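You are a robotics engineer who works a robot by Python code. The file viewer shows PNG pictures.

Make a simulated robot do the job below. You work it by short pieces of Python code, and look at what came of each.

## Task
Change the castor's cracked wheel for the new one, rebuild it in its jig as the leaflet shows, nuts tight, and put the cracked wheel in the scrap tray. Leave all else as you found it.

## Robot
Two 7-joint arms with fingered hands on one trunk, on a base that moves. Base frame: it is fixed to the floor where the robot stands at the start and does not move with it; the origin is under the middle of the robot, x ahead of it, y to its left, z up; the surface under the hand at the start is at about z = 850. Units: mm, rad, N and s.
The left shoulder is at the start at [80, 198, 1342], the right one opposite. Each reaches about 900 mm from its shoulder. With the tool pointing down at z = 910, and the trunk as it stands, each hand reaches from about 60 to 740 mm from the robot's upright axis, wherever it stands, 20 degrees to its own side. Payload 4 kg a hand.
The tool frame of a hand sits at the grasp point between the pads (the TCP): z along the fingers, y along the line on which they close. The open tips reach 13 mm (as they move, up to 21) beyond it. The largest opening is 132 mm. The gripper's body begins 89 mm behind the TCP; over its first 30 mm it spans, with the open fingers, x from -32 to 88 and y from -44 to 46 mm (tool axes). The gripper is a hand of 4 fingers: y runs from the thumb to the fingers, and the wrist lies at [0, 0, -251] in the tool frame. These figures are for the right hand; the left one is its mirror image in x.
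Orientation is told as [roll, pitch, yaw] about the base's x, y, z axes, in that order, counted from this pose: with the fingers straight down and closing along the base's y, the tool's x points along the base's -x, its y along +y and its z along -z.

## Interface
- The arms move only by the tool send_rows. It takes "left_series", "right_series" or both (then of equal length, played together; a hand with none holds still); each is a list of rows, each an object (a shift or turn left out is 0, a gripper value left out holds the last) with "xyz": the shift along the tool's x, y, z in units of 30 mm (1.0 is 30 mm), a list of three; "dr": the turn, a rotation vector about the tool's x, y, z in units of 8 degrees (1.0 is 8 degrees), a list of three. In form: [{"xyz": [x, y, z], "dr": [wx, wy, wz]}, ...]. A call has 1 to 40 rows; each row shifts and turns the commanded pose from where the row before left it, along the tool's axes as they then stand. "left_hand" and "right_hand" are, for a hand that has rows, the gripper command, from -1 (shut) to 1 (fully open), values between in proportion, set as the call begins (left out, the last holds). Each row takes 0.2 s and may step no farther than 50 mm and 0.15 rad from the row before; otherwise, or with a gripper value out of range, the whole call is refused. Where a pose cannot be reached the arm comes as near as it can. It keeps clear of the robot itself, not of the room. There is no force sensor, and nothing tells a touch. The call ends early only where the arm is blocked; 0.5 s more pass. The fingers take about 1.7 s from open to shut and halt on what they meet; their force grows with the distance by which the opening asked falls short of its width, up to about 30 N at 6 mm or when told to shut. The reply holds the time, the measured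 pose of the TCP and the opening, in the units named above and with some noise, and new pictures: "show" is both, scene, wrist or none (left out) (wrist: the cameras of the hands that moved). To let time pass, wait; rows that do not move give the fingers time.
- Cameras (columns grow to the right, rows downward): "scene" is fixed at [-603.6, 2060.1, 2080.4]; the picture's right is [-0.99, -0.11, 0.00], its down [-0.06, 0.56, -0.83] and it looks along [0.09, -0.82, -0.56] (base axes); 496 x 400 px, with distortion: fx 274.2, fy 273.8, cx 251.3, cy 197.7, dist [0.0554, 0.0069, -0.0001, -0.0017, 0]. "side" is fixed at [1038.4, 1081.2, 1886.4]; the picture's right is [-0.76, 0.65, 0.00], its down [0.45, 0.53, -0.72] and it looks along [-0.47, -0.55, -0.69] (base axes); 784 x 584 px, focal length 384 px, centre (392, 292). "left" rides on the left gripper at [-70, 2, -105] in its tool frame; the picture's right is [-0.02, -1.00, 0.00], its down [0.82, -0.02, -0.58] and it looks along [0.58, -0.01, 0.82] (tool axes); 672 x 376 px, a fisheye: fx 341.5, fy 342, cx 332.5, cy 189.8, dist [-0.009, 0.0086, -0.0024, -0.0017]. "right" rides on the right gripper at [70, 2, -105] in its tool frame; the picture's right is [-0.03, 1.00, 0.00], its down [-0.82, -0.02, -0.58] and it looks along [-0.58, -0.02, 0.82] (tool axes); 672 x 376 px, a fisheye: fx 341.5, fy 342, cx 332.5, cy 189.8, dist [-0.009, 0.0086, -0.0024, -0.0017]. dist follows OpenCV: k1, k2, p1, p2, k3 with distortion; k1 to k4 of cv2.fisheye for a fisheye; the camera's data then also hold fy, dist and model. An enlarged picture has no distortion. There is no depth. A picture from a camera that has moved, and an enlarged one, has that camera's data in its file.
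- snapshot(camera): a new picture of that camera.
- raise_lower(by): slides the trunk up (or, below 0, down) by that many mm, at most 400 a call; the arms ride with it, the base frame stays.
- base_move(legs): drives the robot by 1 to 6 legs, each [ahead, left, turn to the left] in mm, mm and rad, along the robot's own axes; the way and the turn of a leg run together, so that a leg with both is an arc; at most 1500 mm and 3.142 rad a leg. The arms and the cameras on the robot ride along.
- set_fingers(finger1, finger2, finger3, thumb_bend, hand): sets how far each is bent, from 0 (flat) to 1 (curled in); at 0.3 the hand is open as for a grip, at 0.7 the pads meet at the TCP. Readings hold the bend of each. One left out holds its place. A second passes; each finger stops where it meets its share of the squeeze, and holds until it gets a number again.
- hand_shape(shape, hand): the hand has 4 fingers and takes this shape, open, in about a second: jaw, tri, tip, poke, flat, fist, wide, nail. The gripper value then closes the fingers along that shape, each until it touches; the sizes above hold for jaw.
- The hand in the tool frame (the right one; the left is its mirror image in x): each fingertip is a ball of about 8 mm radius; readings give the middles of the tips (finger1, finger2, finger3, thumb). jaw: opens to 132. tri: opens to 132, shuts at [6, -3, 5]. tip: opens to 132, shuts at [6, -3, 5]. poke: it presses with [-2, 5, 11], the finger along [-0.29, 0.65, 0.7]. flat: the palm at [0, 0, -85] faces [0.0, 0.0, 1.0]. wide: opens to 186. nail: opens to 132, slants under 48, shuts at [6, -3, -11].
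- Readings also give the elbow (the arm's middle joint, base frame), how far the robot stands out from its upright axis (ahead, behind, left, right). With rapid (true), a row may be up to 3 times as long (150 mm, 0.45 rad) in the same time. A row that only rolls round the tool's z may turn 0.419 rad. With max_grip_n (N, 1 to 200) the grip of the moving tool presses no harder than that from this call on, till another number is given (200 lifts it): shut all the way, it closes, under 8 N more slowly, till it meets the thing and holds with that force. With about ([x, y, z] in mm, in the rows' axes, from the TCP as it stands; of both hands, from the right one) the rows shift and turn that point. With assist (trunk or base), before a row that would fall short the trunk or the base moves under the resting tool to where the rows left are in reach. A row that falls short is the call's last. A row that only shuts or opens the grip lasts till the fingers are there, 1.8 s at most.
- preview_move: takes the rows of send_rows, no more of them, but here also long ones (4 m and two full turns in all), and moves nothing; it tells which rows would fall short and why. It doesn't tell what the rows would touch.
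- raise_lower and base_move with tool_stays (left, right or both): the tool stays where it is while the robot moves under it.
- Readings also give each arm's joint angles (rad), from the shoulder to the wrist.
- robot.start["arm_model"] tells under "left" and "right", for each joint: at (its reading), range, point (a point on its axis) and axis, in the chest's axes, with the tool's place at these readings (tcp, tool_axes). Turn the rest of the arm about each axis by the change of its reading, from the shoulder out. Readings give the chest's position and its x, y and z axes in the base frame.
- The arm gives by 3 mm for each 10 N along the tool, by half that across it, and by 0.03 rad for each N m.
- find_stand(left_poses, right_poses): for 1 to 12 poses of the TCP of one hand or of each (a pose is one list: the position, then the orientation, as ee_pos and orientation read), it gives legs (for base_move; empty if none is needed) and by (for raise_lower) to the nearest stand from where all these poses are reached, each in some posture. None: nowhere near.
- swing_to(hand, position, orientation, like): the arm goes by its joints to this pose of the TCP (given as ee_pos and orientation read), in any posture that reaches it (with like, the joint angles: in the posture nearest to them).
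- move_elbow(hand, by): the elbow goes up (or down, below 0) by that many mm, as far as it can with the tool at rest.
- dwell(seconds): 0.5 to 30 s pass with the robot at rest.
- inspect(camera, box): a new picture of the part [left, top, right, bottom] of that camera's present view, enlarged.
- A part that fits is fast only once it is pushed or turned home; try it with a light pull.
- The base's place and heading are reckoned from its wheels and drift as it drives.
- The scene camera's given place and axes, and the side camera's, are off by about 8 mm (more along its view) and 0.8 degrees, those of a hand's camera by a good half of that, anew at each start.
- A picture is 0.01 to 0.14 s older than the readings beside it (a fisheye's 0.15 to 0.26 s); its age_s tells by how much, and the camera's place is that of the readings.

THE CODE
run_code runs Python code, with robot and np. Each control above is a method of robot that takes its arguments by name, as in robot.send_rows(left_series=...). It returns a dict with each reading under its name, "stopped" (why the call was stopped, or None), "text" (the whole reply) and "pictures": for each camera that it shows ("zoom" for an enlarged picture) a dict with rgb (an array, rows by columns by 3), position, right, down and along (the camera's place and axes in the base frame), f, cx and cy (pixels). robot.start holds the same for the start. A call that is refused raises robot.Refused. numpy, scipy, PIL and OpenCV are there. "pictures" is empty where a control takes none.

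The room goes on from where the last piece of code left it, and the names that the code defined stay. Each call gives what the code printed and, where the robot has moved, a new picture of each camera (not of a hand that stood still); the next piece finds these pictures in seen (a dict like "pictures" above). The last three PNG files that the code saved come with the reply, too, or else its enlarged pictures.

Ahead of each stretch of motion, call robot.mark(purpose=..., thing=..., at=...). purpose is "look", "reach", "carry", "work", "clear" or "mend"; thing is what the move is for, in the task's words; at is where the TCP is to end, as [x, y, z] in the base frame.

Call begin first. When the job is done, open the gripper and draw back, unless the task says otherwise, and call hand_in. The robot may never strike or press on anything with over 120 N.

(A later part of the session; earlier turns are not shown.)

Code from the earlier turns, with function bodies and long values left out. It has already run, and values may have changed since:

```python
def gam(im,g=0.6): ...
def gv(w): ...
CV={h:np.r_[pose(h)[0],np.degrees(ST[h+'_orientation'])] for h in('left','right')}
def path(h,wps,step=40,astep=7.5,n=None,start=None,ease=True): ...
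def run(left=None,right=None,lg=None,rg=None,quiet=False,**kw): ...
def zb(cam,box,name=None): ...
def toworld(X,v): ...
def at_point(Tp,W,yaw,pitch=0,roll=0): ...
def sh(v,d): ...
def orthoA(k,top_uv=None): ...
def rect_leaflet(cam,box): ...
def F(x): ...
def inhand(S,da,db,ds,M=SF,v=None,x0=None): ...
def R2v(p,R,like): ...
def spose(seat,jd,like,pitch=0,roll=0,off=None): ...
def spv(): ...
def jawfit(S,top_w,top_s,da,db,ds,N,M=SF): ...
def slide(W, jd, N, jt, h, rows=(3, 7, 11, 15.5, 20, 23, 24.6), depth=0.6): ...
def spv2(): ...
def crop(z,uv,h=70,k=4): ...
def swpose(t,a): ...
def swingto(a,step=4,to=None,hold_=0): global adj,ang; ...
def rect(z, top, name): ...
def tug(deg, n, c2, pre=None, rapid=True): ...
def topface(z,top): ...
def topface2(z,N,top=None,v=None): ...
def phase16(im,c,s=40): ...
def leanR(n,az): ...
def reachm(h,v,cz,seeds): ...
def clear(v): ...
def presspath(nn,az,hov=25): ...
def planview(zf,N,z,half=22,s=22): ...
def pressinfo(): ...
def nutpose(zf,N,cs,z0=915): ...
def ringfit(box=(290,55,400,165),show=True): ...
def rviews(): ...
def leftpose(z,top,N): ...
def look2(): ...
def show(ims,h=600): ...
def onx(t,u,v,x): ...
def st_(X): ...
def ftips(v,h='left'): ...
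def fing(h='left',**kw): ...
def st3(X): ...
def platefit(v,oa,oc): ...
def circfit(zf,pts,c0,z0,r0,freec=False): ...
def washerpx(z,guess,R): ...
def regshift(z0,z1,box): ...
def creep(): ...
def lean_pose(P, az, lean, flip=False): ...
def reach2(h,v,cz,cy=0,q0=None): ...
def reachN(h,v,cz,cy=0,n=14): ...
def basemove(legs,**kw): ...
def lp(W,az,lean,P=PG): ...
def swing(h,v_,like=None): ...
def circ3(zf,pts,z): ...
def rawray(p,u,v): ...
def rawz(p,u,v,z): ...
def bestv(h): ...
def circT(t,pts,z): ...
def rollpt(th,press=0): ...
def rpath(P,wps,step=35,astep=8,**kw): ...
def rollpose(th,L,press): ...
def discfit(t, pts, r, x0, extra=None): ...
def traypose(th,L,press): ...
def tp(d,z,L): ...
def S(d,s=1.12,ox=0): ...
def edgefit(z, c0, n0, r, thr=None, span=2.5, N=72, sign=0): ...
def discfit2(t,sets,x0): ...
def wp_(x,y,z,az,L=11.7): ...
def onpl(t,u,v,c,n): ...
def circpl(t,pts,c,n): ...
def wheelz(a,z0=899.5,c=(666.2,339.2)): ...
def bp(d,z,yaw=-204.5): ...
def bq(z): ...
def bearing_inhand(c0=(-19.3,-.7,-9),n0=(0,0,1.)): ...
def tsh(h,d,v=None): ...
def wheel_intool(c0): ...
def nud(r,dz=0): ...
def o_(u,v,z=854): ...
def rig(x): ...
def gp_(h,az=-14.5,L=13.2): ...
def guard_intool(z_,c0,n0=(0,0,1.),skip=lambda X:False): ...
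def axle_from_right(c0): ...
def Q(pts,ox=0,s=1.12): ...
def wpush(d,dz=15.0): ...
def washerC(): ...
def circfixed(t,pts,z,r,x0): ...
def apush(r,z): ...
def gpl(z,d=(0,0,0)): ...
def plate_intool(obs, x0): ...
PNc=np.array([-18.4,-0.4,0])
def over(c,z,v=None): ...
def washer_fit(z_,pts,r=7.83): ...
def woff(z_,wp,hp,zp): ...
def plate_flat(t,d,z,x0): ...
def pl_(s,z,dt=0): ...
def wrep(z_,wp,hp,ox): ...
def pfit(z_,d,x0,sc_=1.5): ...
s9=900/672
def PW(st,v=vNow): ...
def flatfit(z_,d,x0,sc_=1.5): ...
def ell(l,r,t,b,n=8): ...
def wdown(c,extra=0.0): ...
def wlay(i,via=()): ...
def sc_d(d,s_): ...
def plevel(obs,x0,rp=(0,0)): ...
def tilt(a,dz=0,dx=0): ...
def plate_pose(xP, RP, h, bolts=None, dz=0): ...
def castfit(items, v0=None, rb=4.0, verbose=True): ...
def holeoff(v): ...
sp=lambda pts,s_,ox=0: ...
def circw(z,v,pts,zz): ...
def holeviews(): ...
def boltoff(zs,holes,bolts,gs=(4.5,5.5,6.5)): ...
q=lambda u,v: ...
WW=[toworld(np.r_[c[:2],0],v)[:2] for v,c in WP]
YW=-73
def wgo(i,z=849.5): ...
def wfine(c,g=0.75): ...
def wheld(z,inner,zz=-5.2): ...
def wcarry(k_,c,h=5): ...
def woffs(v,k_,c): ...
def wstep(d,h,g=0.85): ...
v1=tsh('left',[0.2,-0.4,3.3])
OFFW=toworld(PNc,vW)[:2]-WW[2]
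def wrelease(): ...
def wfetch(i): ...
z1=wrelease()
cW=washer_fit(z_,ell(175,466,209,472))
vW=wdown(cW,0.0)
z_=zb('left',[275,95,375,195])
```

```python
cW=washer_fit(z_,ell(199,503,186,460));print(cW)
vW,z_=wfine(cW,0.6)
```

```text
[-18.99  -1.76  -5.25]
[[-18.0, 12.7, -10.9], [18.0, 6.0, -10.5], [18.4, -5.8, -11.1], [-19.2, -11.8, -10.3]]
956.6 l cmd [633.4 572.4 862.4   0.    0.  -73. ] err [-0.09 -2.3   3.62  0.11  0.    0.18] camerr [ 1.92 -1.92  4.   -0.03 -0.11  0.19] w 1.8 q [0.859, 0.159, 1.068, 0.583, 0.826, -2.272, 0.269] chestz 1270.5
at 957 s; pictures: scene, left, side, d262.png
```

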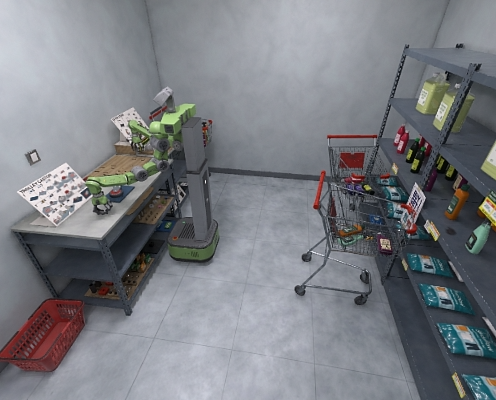

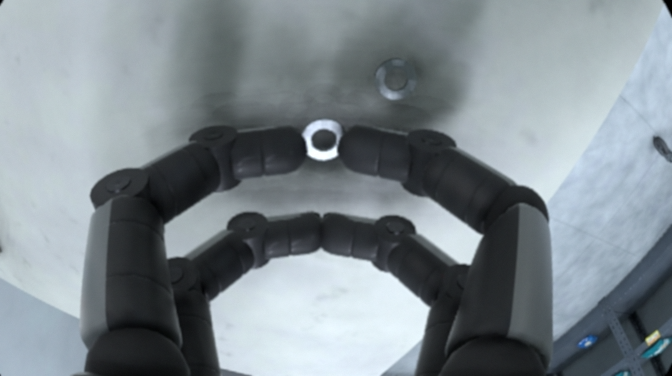

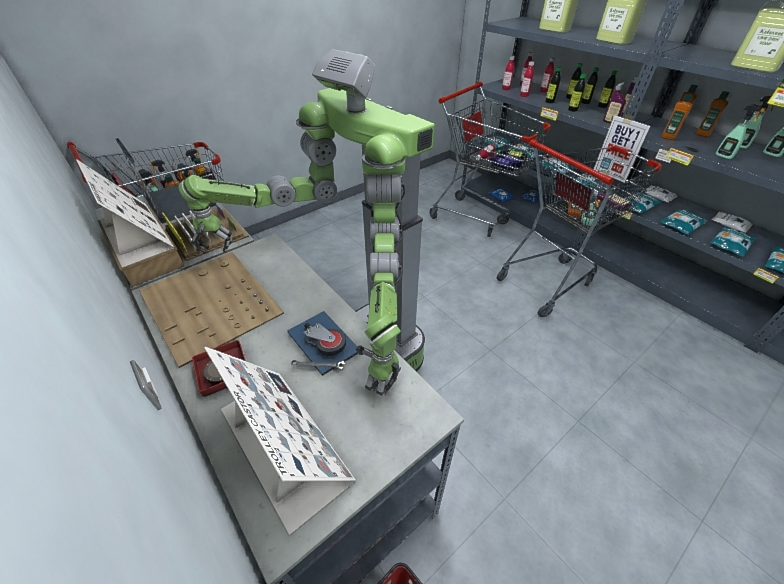

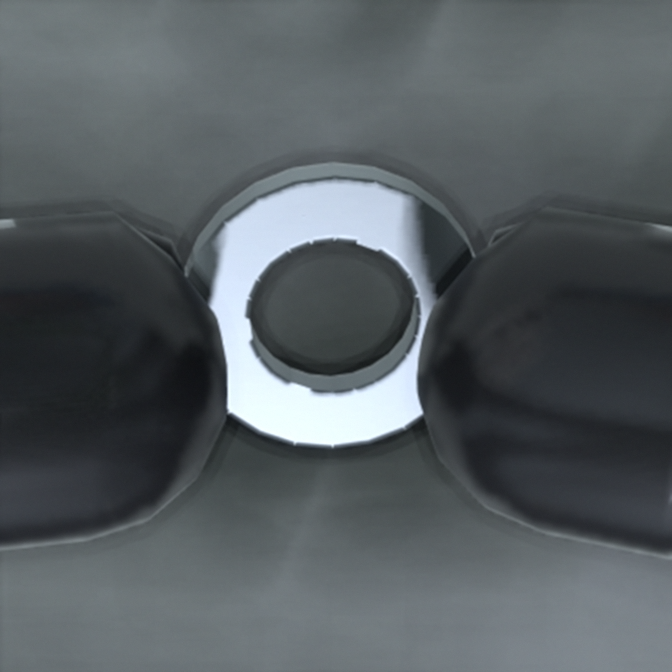

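```python
DW=np.array([-0.3,1.0,3.6])
cH=wheld(z_,(246,422,238,393))
z_,s_=wcarry('B',cH,3.5)
```

```text
held [-19.58  -0.88] 4.46
959.3 l cmd [668.3 288.5 916.7   0.    0.  -73. ] err [ 3.22 -1.96  5.16  0.11 -0.06  0.18] camerr [ 2.61 -1.77  3.7  -0.03 -0.22  0.17] w 1.7 q [0.257, -0.534, 1.669, 0.819, 1.026, -2.552, 1.072] chestz 1276.6
at 959 s; pictures: scene, left, side, d263.png
```

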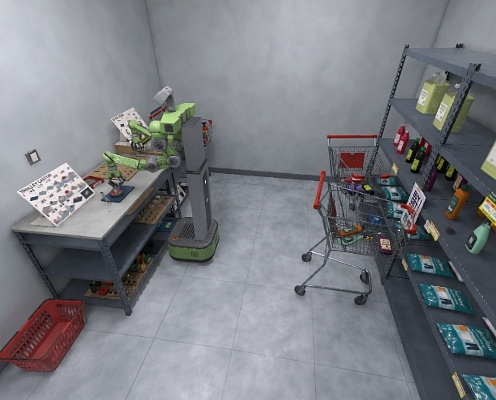

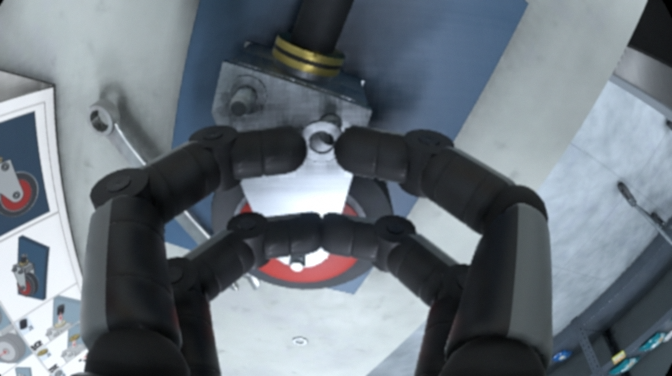

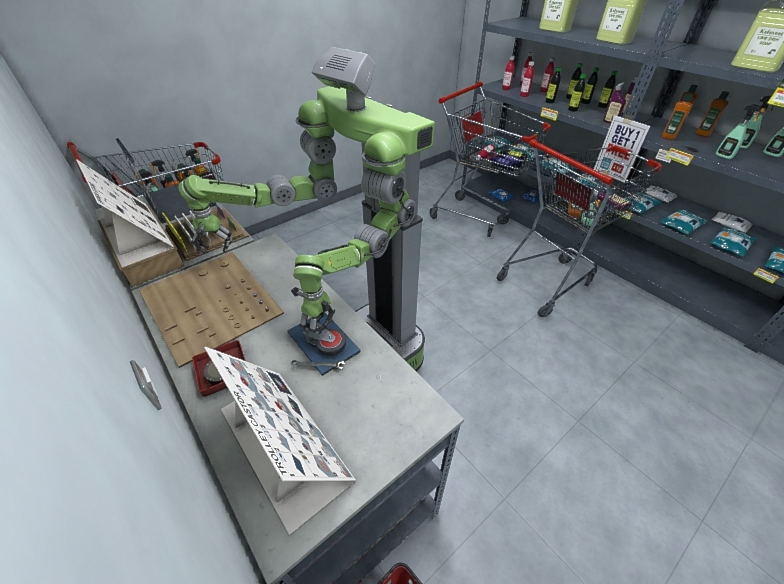

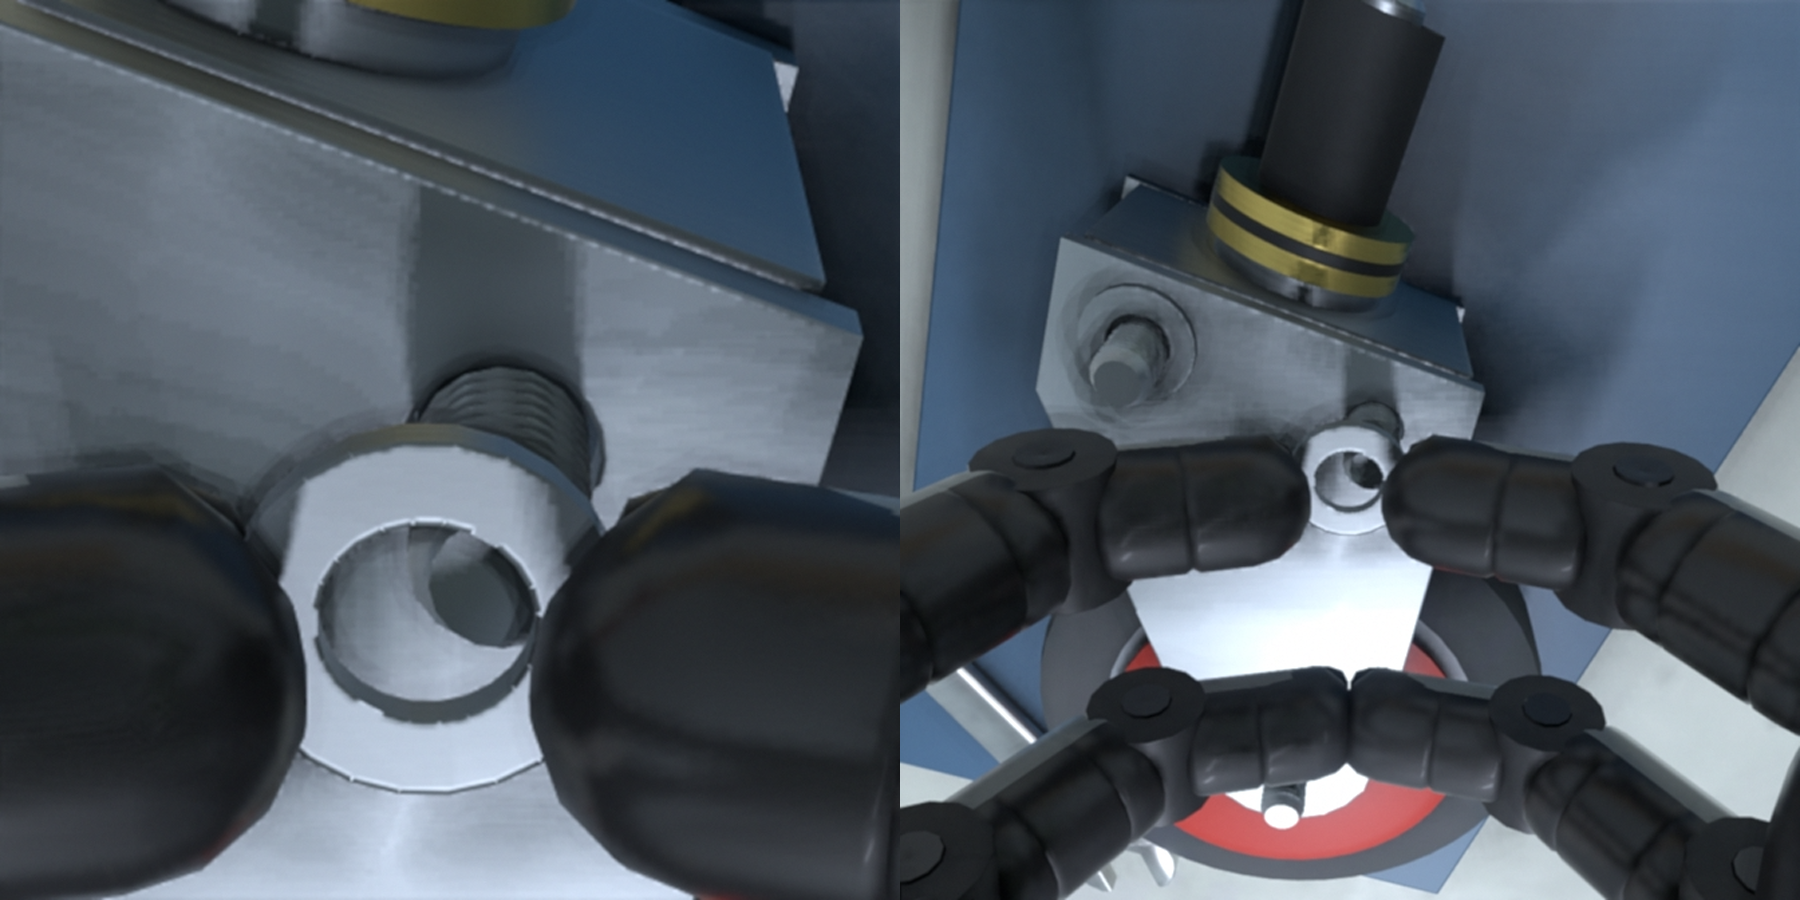

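```python
q9=lambda u,v:(u/s9,v/s9)
cH=wheld(z_,tuple(np.array([314,541,519,723])/s9))
vv=castfit([(z_,'pt','B',q9(502,584)),(s_,'pt','C',q9(216,383)),(s_,'pt','A',q9(381,815)),(s_,'pt','j2',q9(538,892))]);d_=woffs(vv,'B',cH)
z_=wstep(d_,1.0,0.8)
```

```text
held [-18.77  -0.07] 4.46
pose [670.4  287.83 921.71   0.02  -0.04 -72.94] d [ 2.11 -0.63  4.97  0.02 -0.04  0.06] r 4.0 res [-0.1  0.4  0.2  0.4 -0.2 -0.   0.4  0.1 -0.  -0.8 -0.4 -0. ]
washer bottom - bolt top [ 2.97 -0.61  4.88]
960.2 l cmd [665.9 288.9 912.9   0.    0.  -73. ] err [ 0.99 -0.45  4.65  0.11 -0.06  0.18] camerr [ 2.18  0.5   3.98 -0.05 -0.22  0.23] w 1.7 q [0.265, -0.538, 1.642, 0.862, 1.047, -2.578, 1.084] chestz 1272.0
at 960 s; pictures: scene, left, side, d264.png
```

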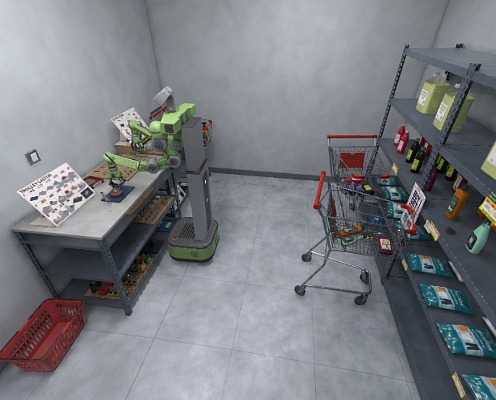

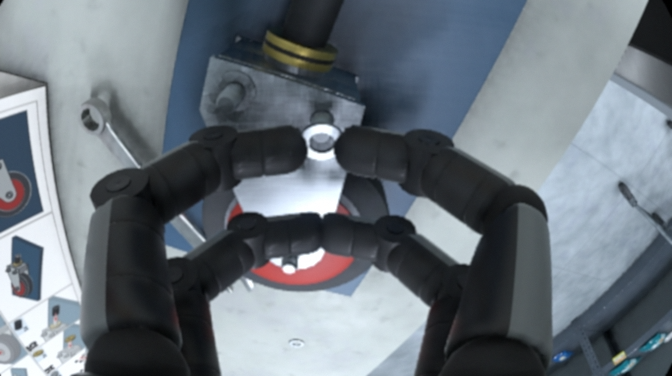

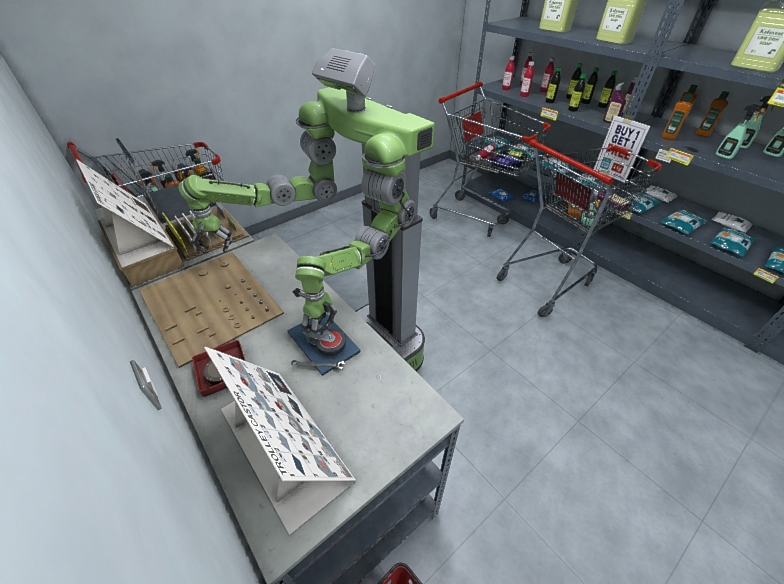

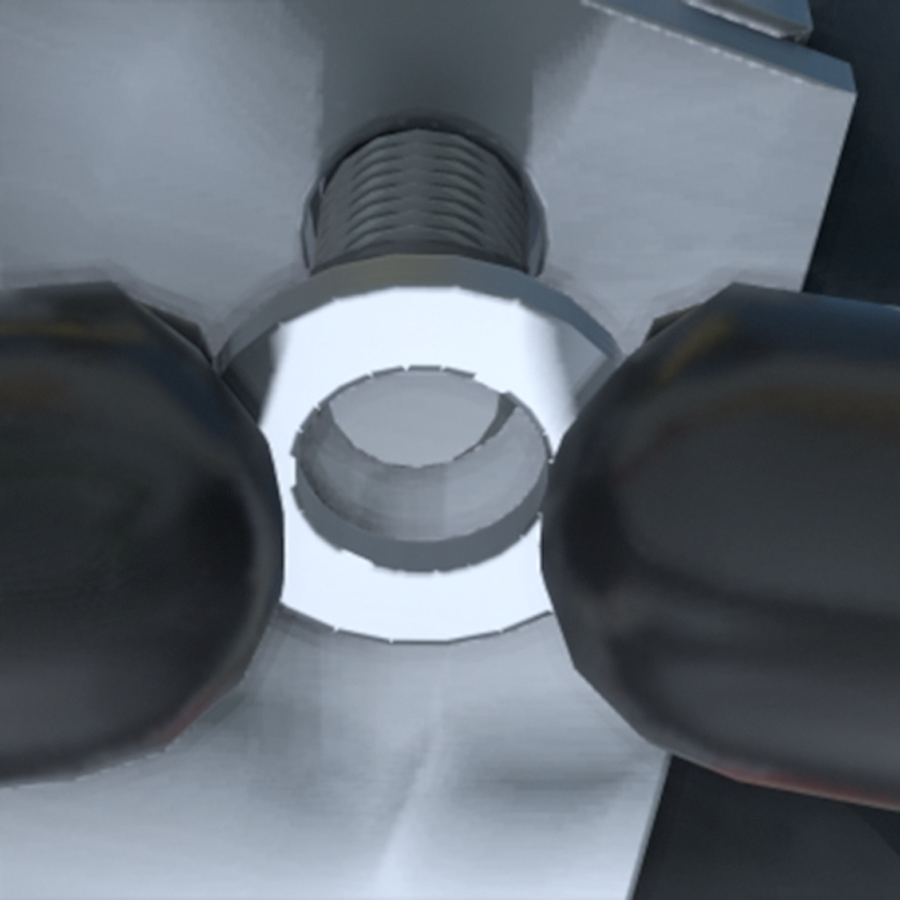

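```python
v1=tsh('left',[-1.6,0.15,-0.8])
run(left=[tsh('left',[-0.5,0,-1.0]),v1,v1,v1])
z1=zb('left',[295,112,355,172]);show([gam(z1['rgb'],0.8)],900)
```

```text
961.1 l cmd [666.5 287.5 913.7   0.    0.  -73. ] err [ 1.48 -2.96  2.35  0.    0.    0.18] camerr [ 0.52 -0.49  2.63 -0.09 -0.1   0.15] w 1.7 q [0.26, -0.541, 1.644, 0.862, 1.045, -2.574, 1.089] chestz 1272.0
at 961 s; pictures: scene, side, d265.png
```

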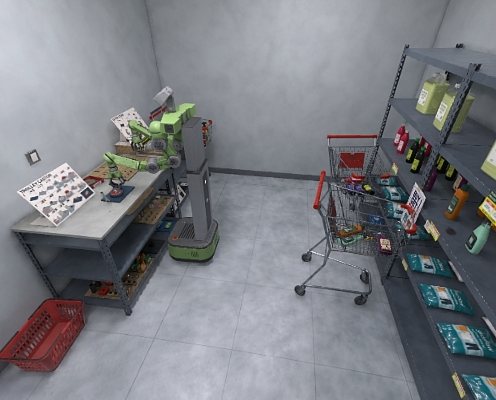

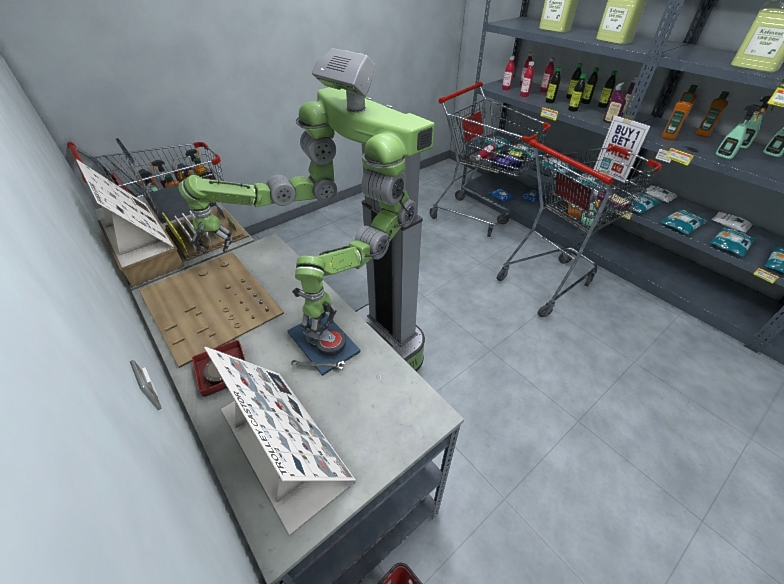

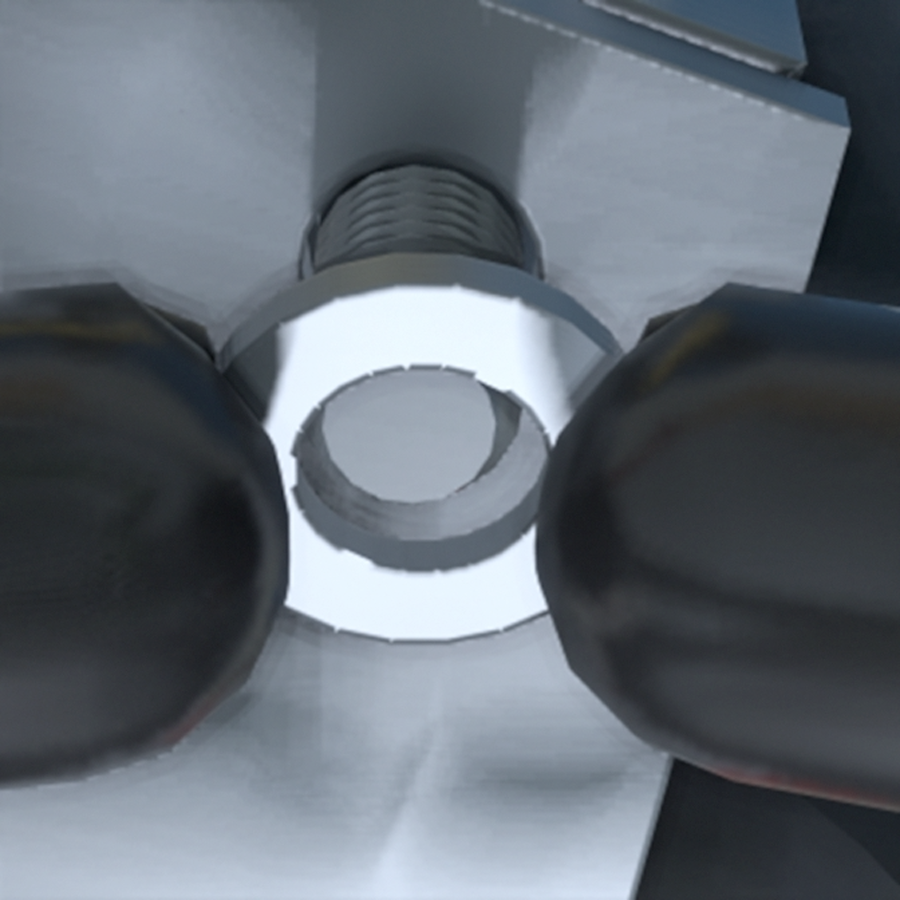

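```python
v1=tsh('left',[-0.6,0.35,4.0])
run(left=[tsh('left',[-0.6,0.35,0.8]),tsh('left',[-0.6,0.35,2.4]),v1,v1,v1])
z1=zb('left',[295,112,355,172]);show([gam(z1['rgb'],0.8)],700)
```

```text
962.2 l cmd [667.  287.  909.7   0.    0.  -73. ] err [ 1.07 -2.09  3.15  0.11 -0.06  0.18] camerr [ 1.36 -1.3   3.21 -0.12 -0.2   0.11] w 1.7 q [0.257, -0.539, 1.628, 0.871, 1.035, -2.56, 1.08] chestz 1272.0
at 962 s; pictures: scene, left, side, d266.png
```

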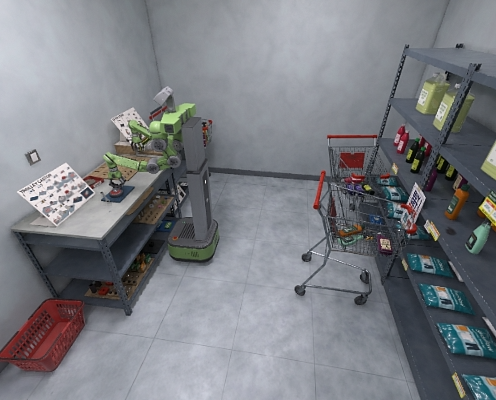

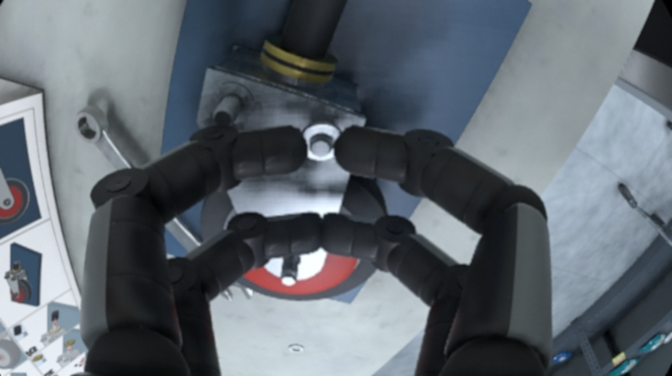

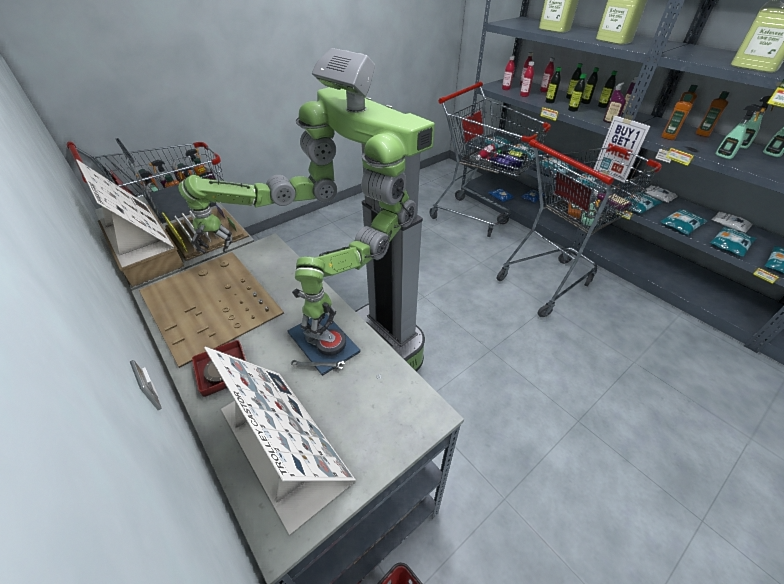

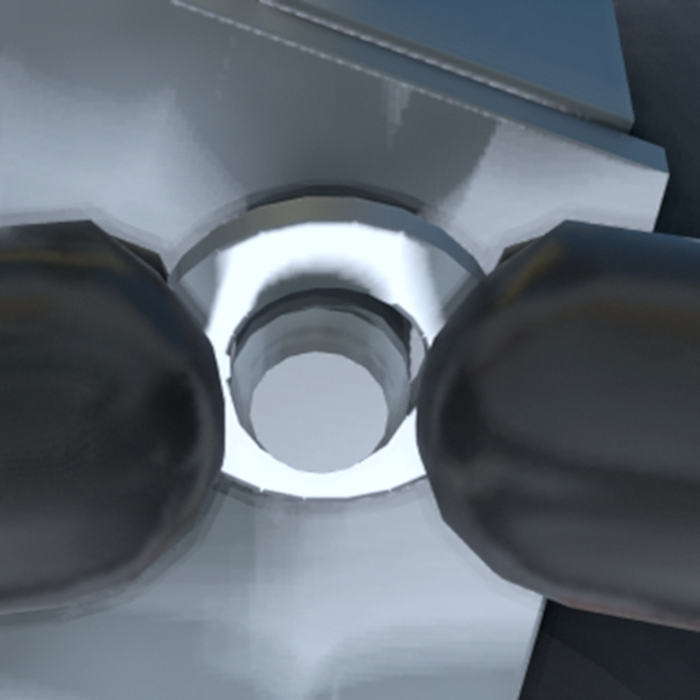

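```python
OFFW=toworld(PNc,vW)[:2]-WW[1];print(OFFW,vW)
z1=wrelease();z_=wfetch(0);show([z1['rgb'],z_['rgb']],672)
```

```text
[-1.069  0.587] [633.392 578.398 844.375   0.      0.    -73.   ]
967.0 l cmd [614.2 549.3 848.5   0.    0.  -73. ] err [ 0.81 -1.26  3.4   0.11 -0.06  0.18] camerr [ 1.14 -0.09  2.73 -0.09 -0.22  0.14] w 15.9 q [0.857, 0.024, 1.056, 0.757, 0.862, -2.328, 0.307] chestz 1272.9
at 967 s; pictures: scene, left, side, d267.png
```

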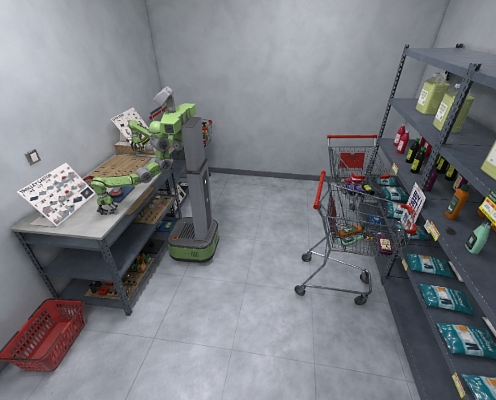

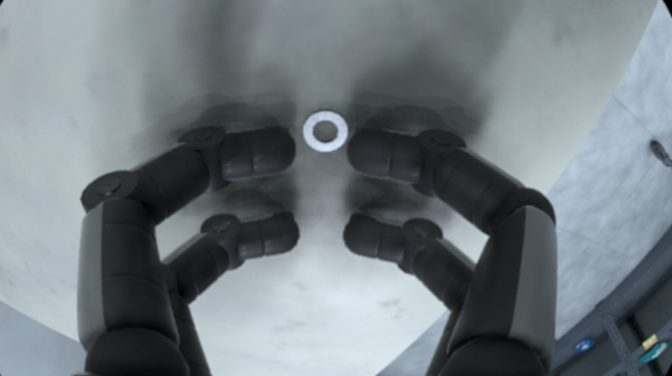

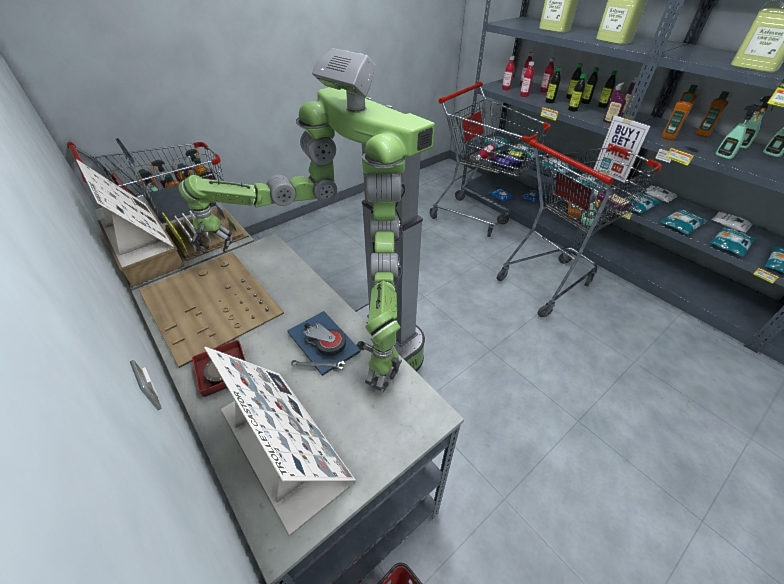

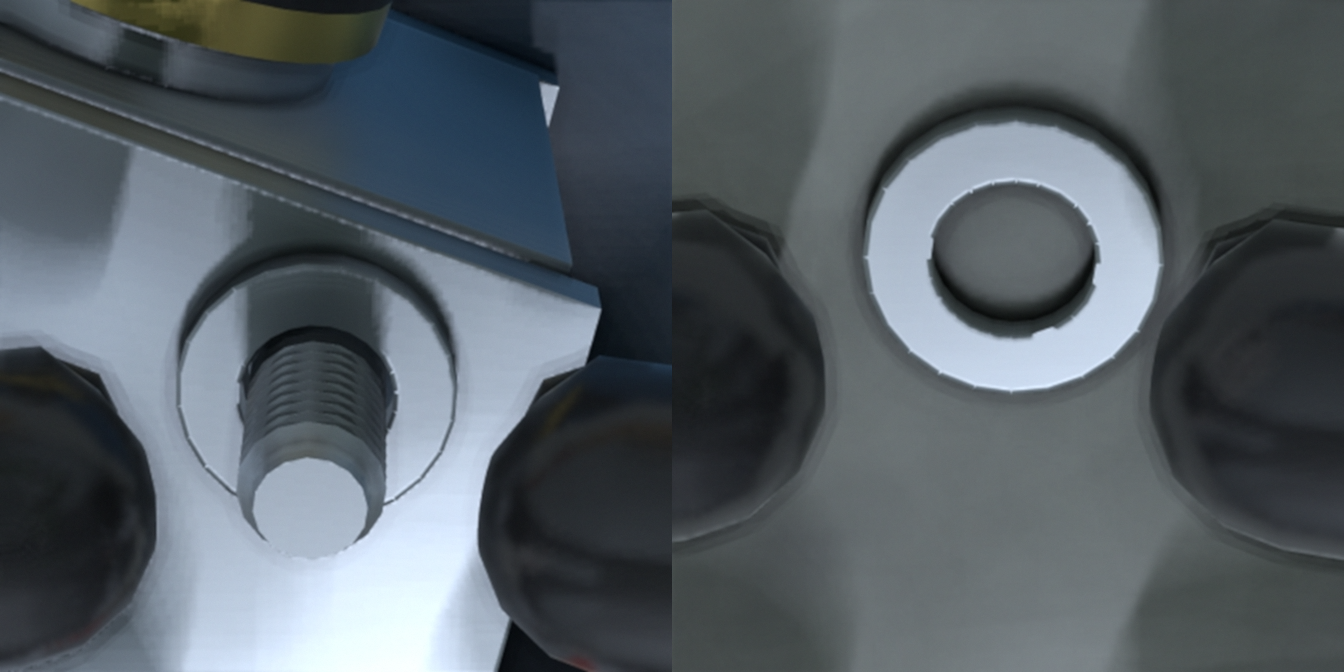

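```python
cW=washer_fit(z_,ell(194,491,119,393));print(cW)
c2=cW.copy();c2[:2]=PNc[:2]+0.7*(cW[:2]-PNc[:2])
vW=wdown(c2,0.0)
z_=zb('left',[275,95,375,195]);show([z_['rgb']],672)
```

```text
[-20.7   -1.21  -1.  ]
968.2 l cmd [614.1 547.6 844.    0.    0.  -73. ] err [ 1.19 -0.85  3.2   0.   -0.06  0.18] camerr [ 0.61 -1.03  3.19 -0.19 -0.18  0.31] w 15.9 q [0.853, 0.016, 1.052, 0.764, 0.855, -2.318, 0.304] chestz 1272.9
at 968 s; pictures: scene, left, side, d268.png
```

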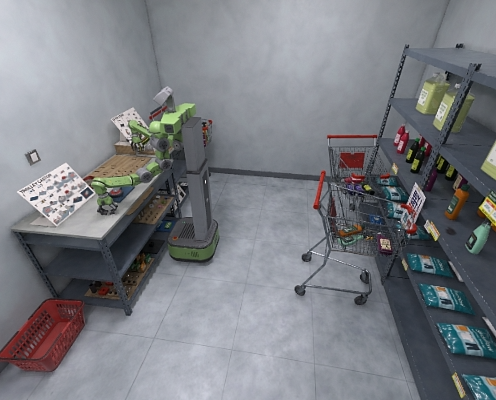

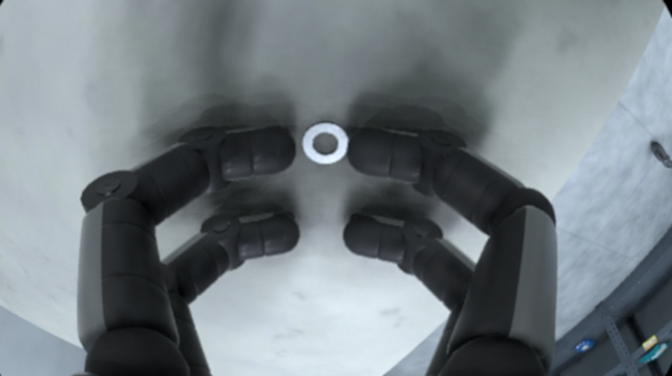

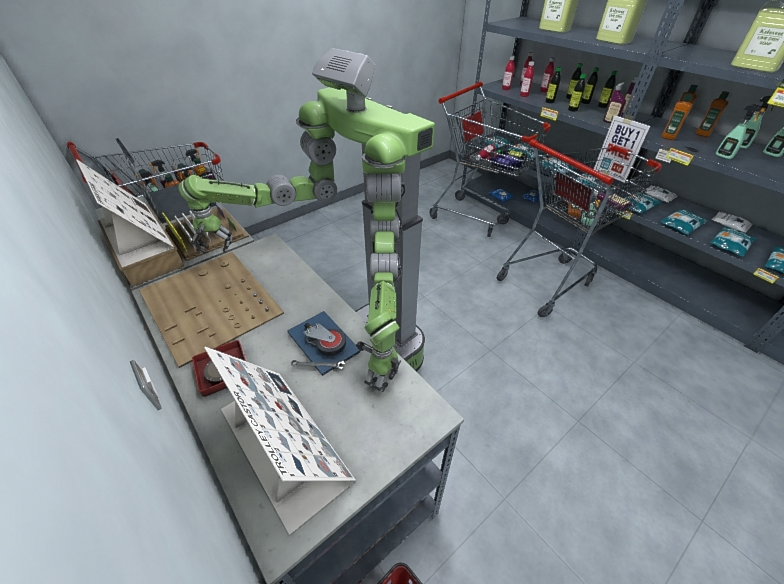

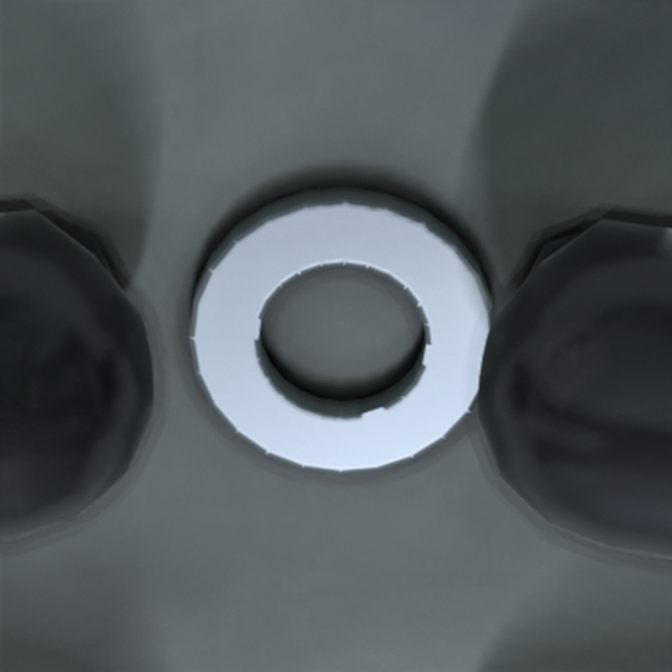

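```python
cW=washer_fit(z_,ell(191,494,201,472));print(cW)
vW,z_=wfine(cW,0.5)
```

```text
[-18.14   -1.34   -5.125]
[[-18.7, 13.8, -10.0], [17.9, 6.2, -11.3], [18.1, -6.3, -11.5], [-18.5, -13.4, -9.9]]
971.3 l cmd [613.6 541.5 861.6   0.    0.  -73. ] err [ 1.17 -2.74  1.77  0.11 -0.06  0.18] camerr [ 1.09 -1.54  2.5  -0.02 -0.15  0.22] w 4.1 q [0.846, -0.019, 1.131, 0.757, 0.897, -2.379, 0.353] chestz 1272.9
at 971 s; pictures: scene, left, side, d269.png
```

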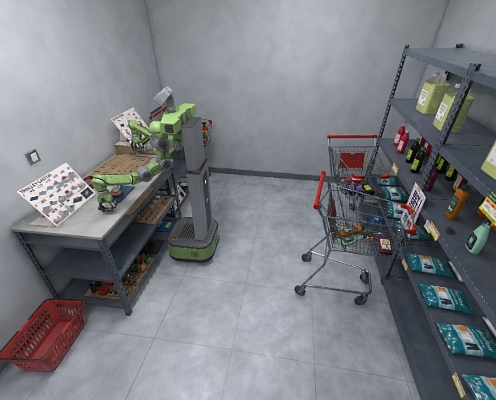

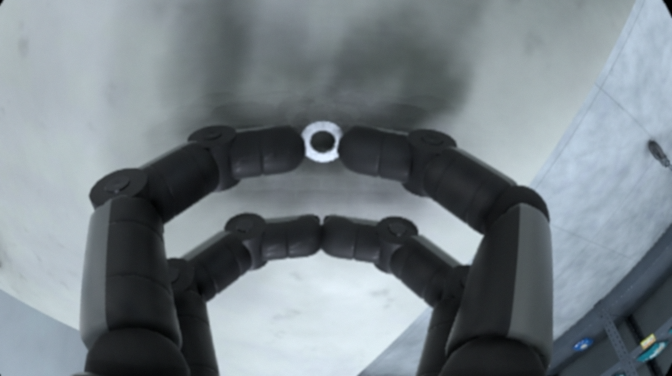

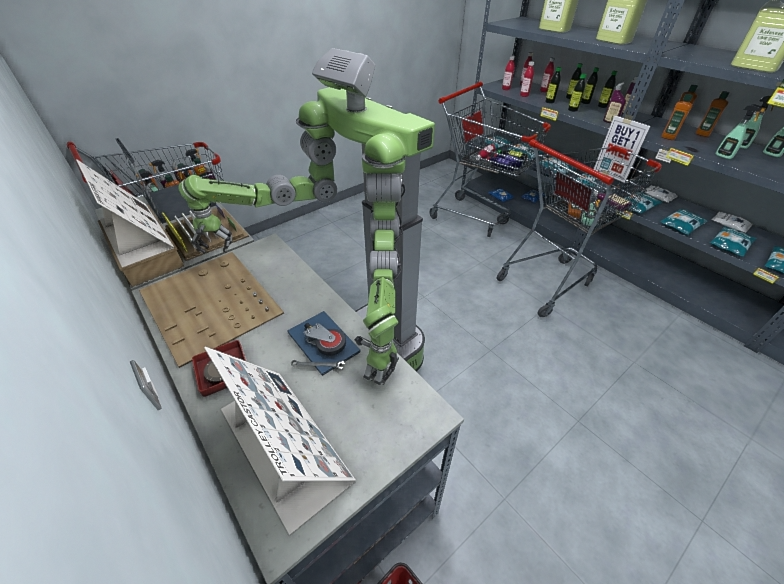

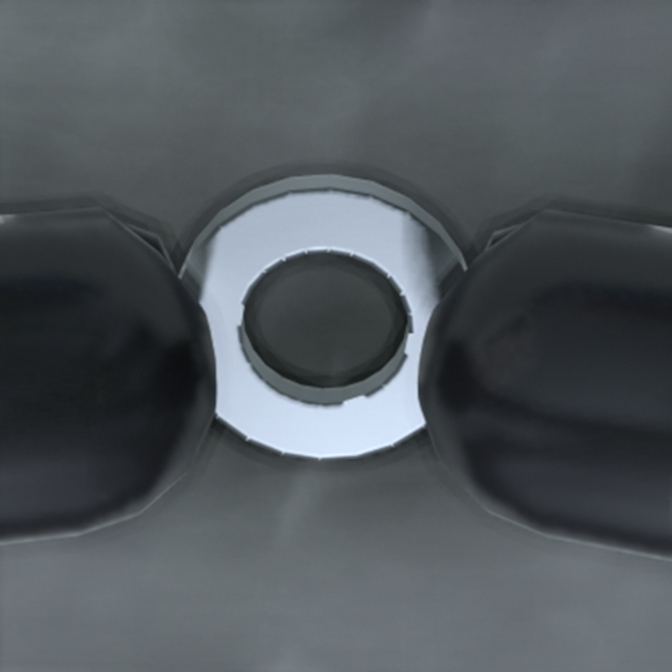

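```python
DW=np.array([0.8,0.3,3.6])
cH=wheld(z_,(238,413,249,405))
z_,s_=wcarry('A',cH,4.5)
```

```text
held [-18.91  -0.46] 4.49
973.3 l cmd [660.6 357.4 917.4   0.    0.  -73. ] err [ 0.41 -2.39  4.12  0.    0.    0.18] camerr [ 2.19 -1.01  3.79 -0.08 -0.11  0.13] w 4.1 q [0.435, -0.457, 1.674, 0.721, 0.998, -2.517, 0.867] chestz 1273.4
at 973 s; pictures: scene, left, side, d270.png
```

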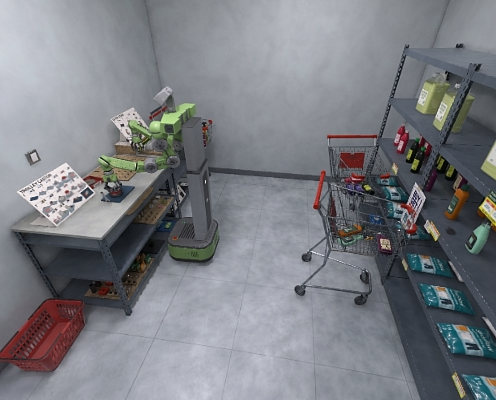

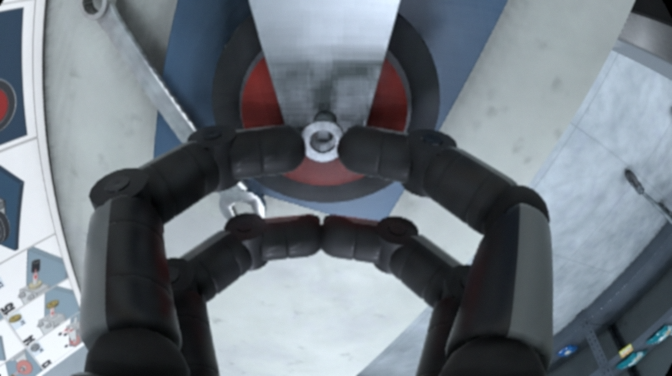

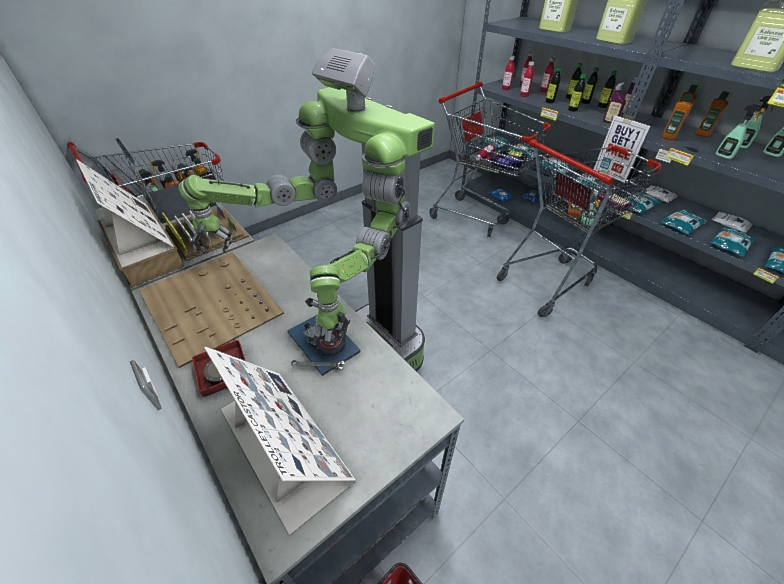

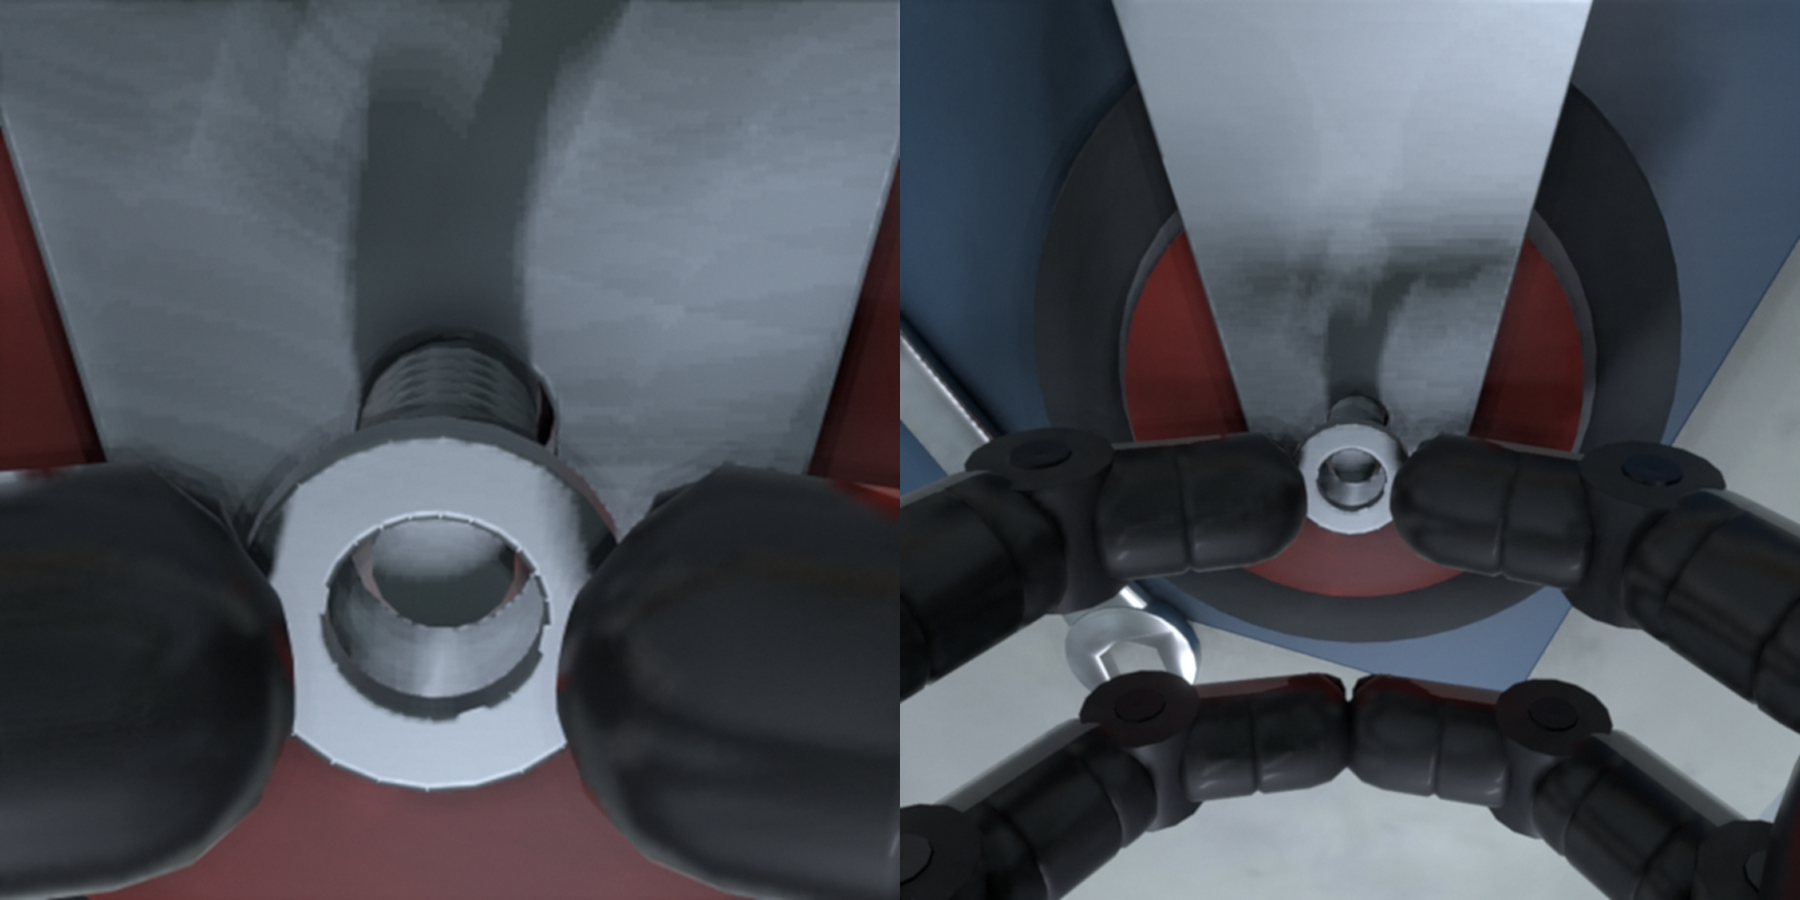

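```python
cH=wheld(z_,tuple(np.array([322,551,514,720])/s9))
hub=(s_,'circ',(np.array([666.7,339.6,899.5]),35.93,0.3),sp([(220,370),(696,370),(243,262),(662,255),(225,432),(691,432),(275,212),(637,213)],s9))
vv=castfit([(z_,'pt','A',q9(443.5,562)),hub]);d_=woffs(vv,'A',cH)
```

```text
held [-18.95  -0.42] 4.49
pose [661.94 356.93 921.48  -0.03  -0.07 -72.85] d [ 1.35 -0.45  4.11 -0.03 -0.07  0.15] r 4.0 res [-0.1 -0.5 -0.3 -1.7 -0.9 -0.4 -1.2  1.   0.9  0.8  1.2]
washer bottom - bolt top [ 0.65 -0.76  5.03]
at 973 s; pictures: none, as the robot has not moved
```

```python
z_=wstep(d_,1.3,0.6)
```

```text
974.6 l cmd [660.2 357.8 913.7   0.    0.  -73. ] err [ 1.   -3.54  4.45  0.   -0.06  0.18] camerr [ 1.65 -1.57  3.18 -0.09 -0.22  0.12] w 4.1 q [0.435, -0.454, 1.649, 0.754, 1.018, -2.541, 0.885] chestz 1269.9
at 975 s; pictures: scene, left, side, d271.png
```

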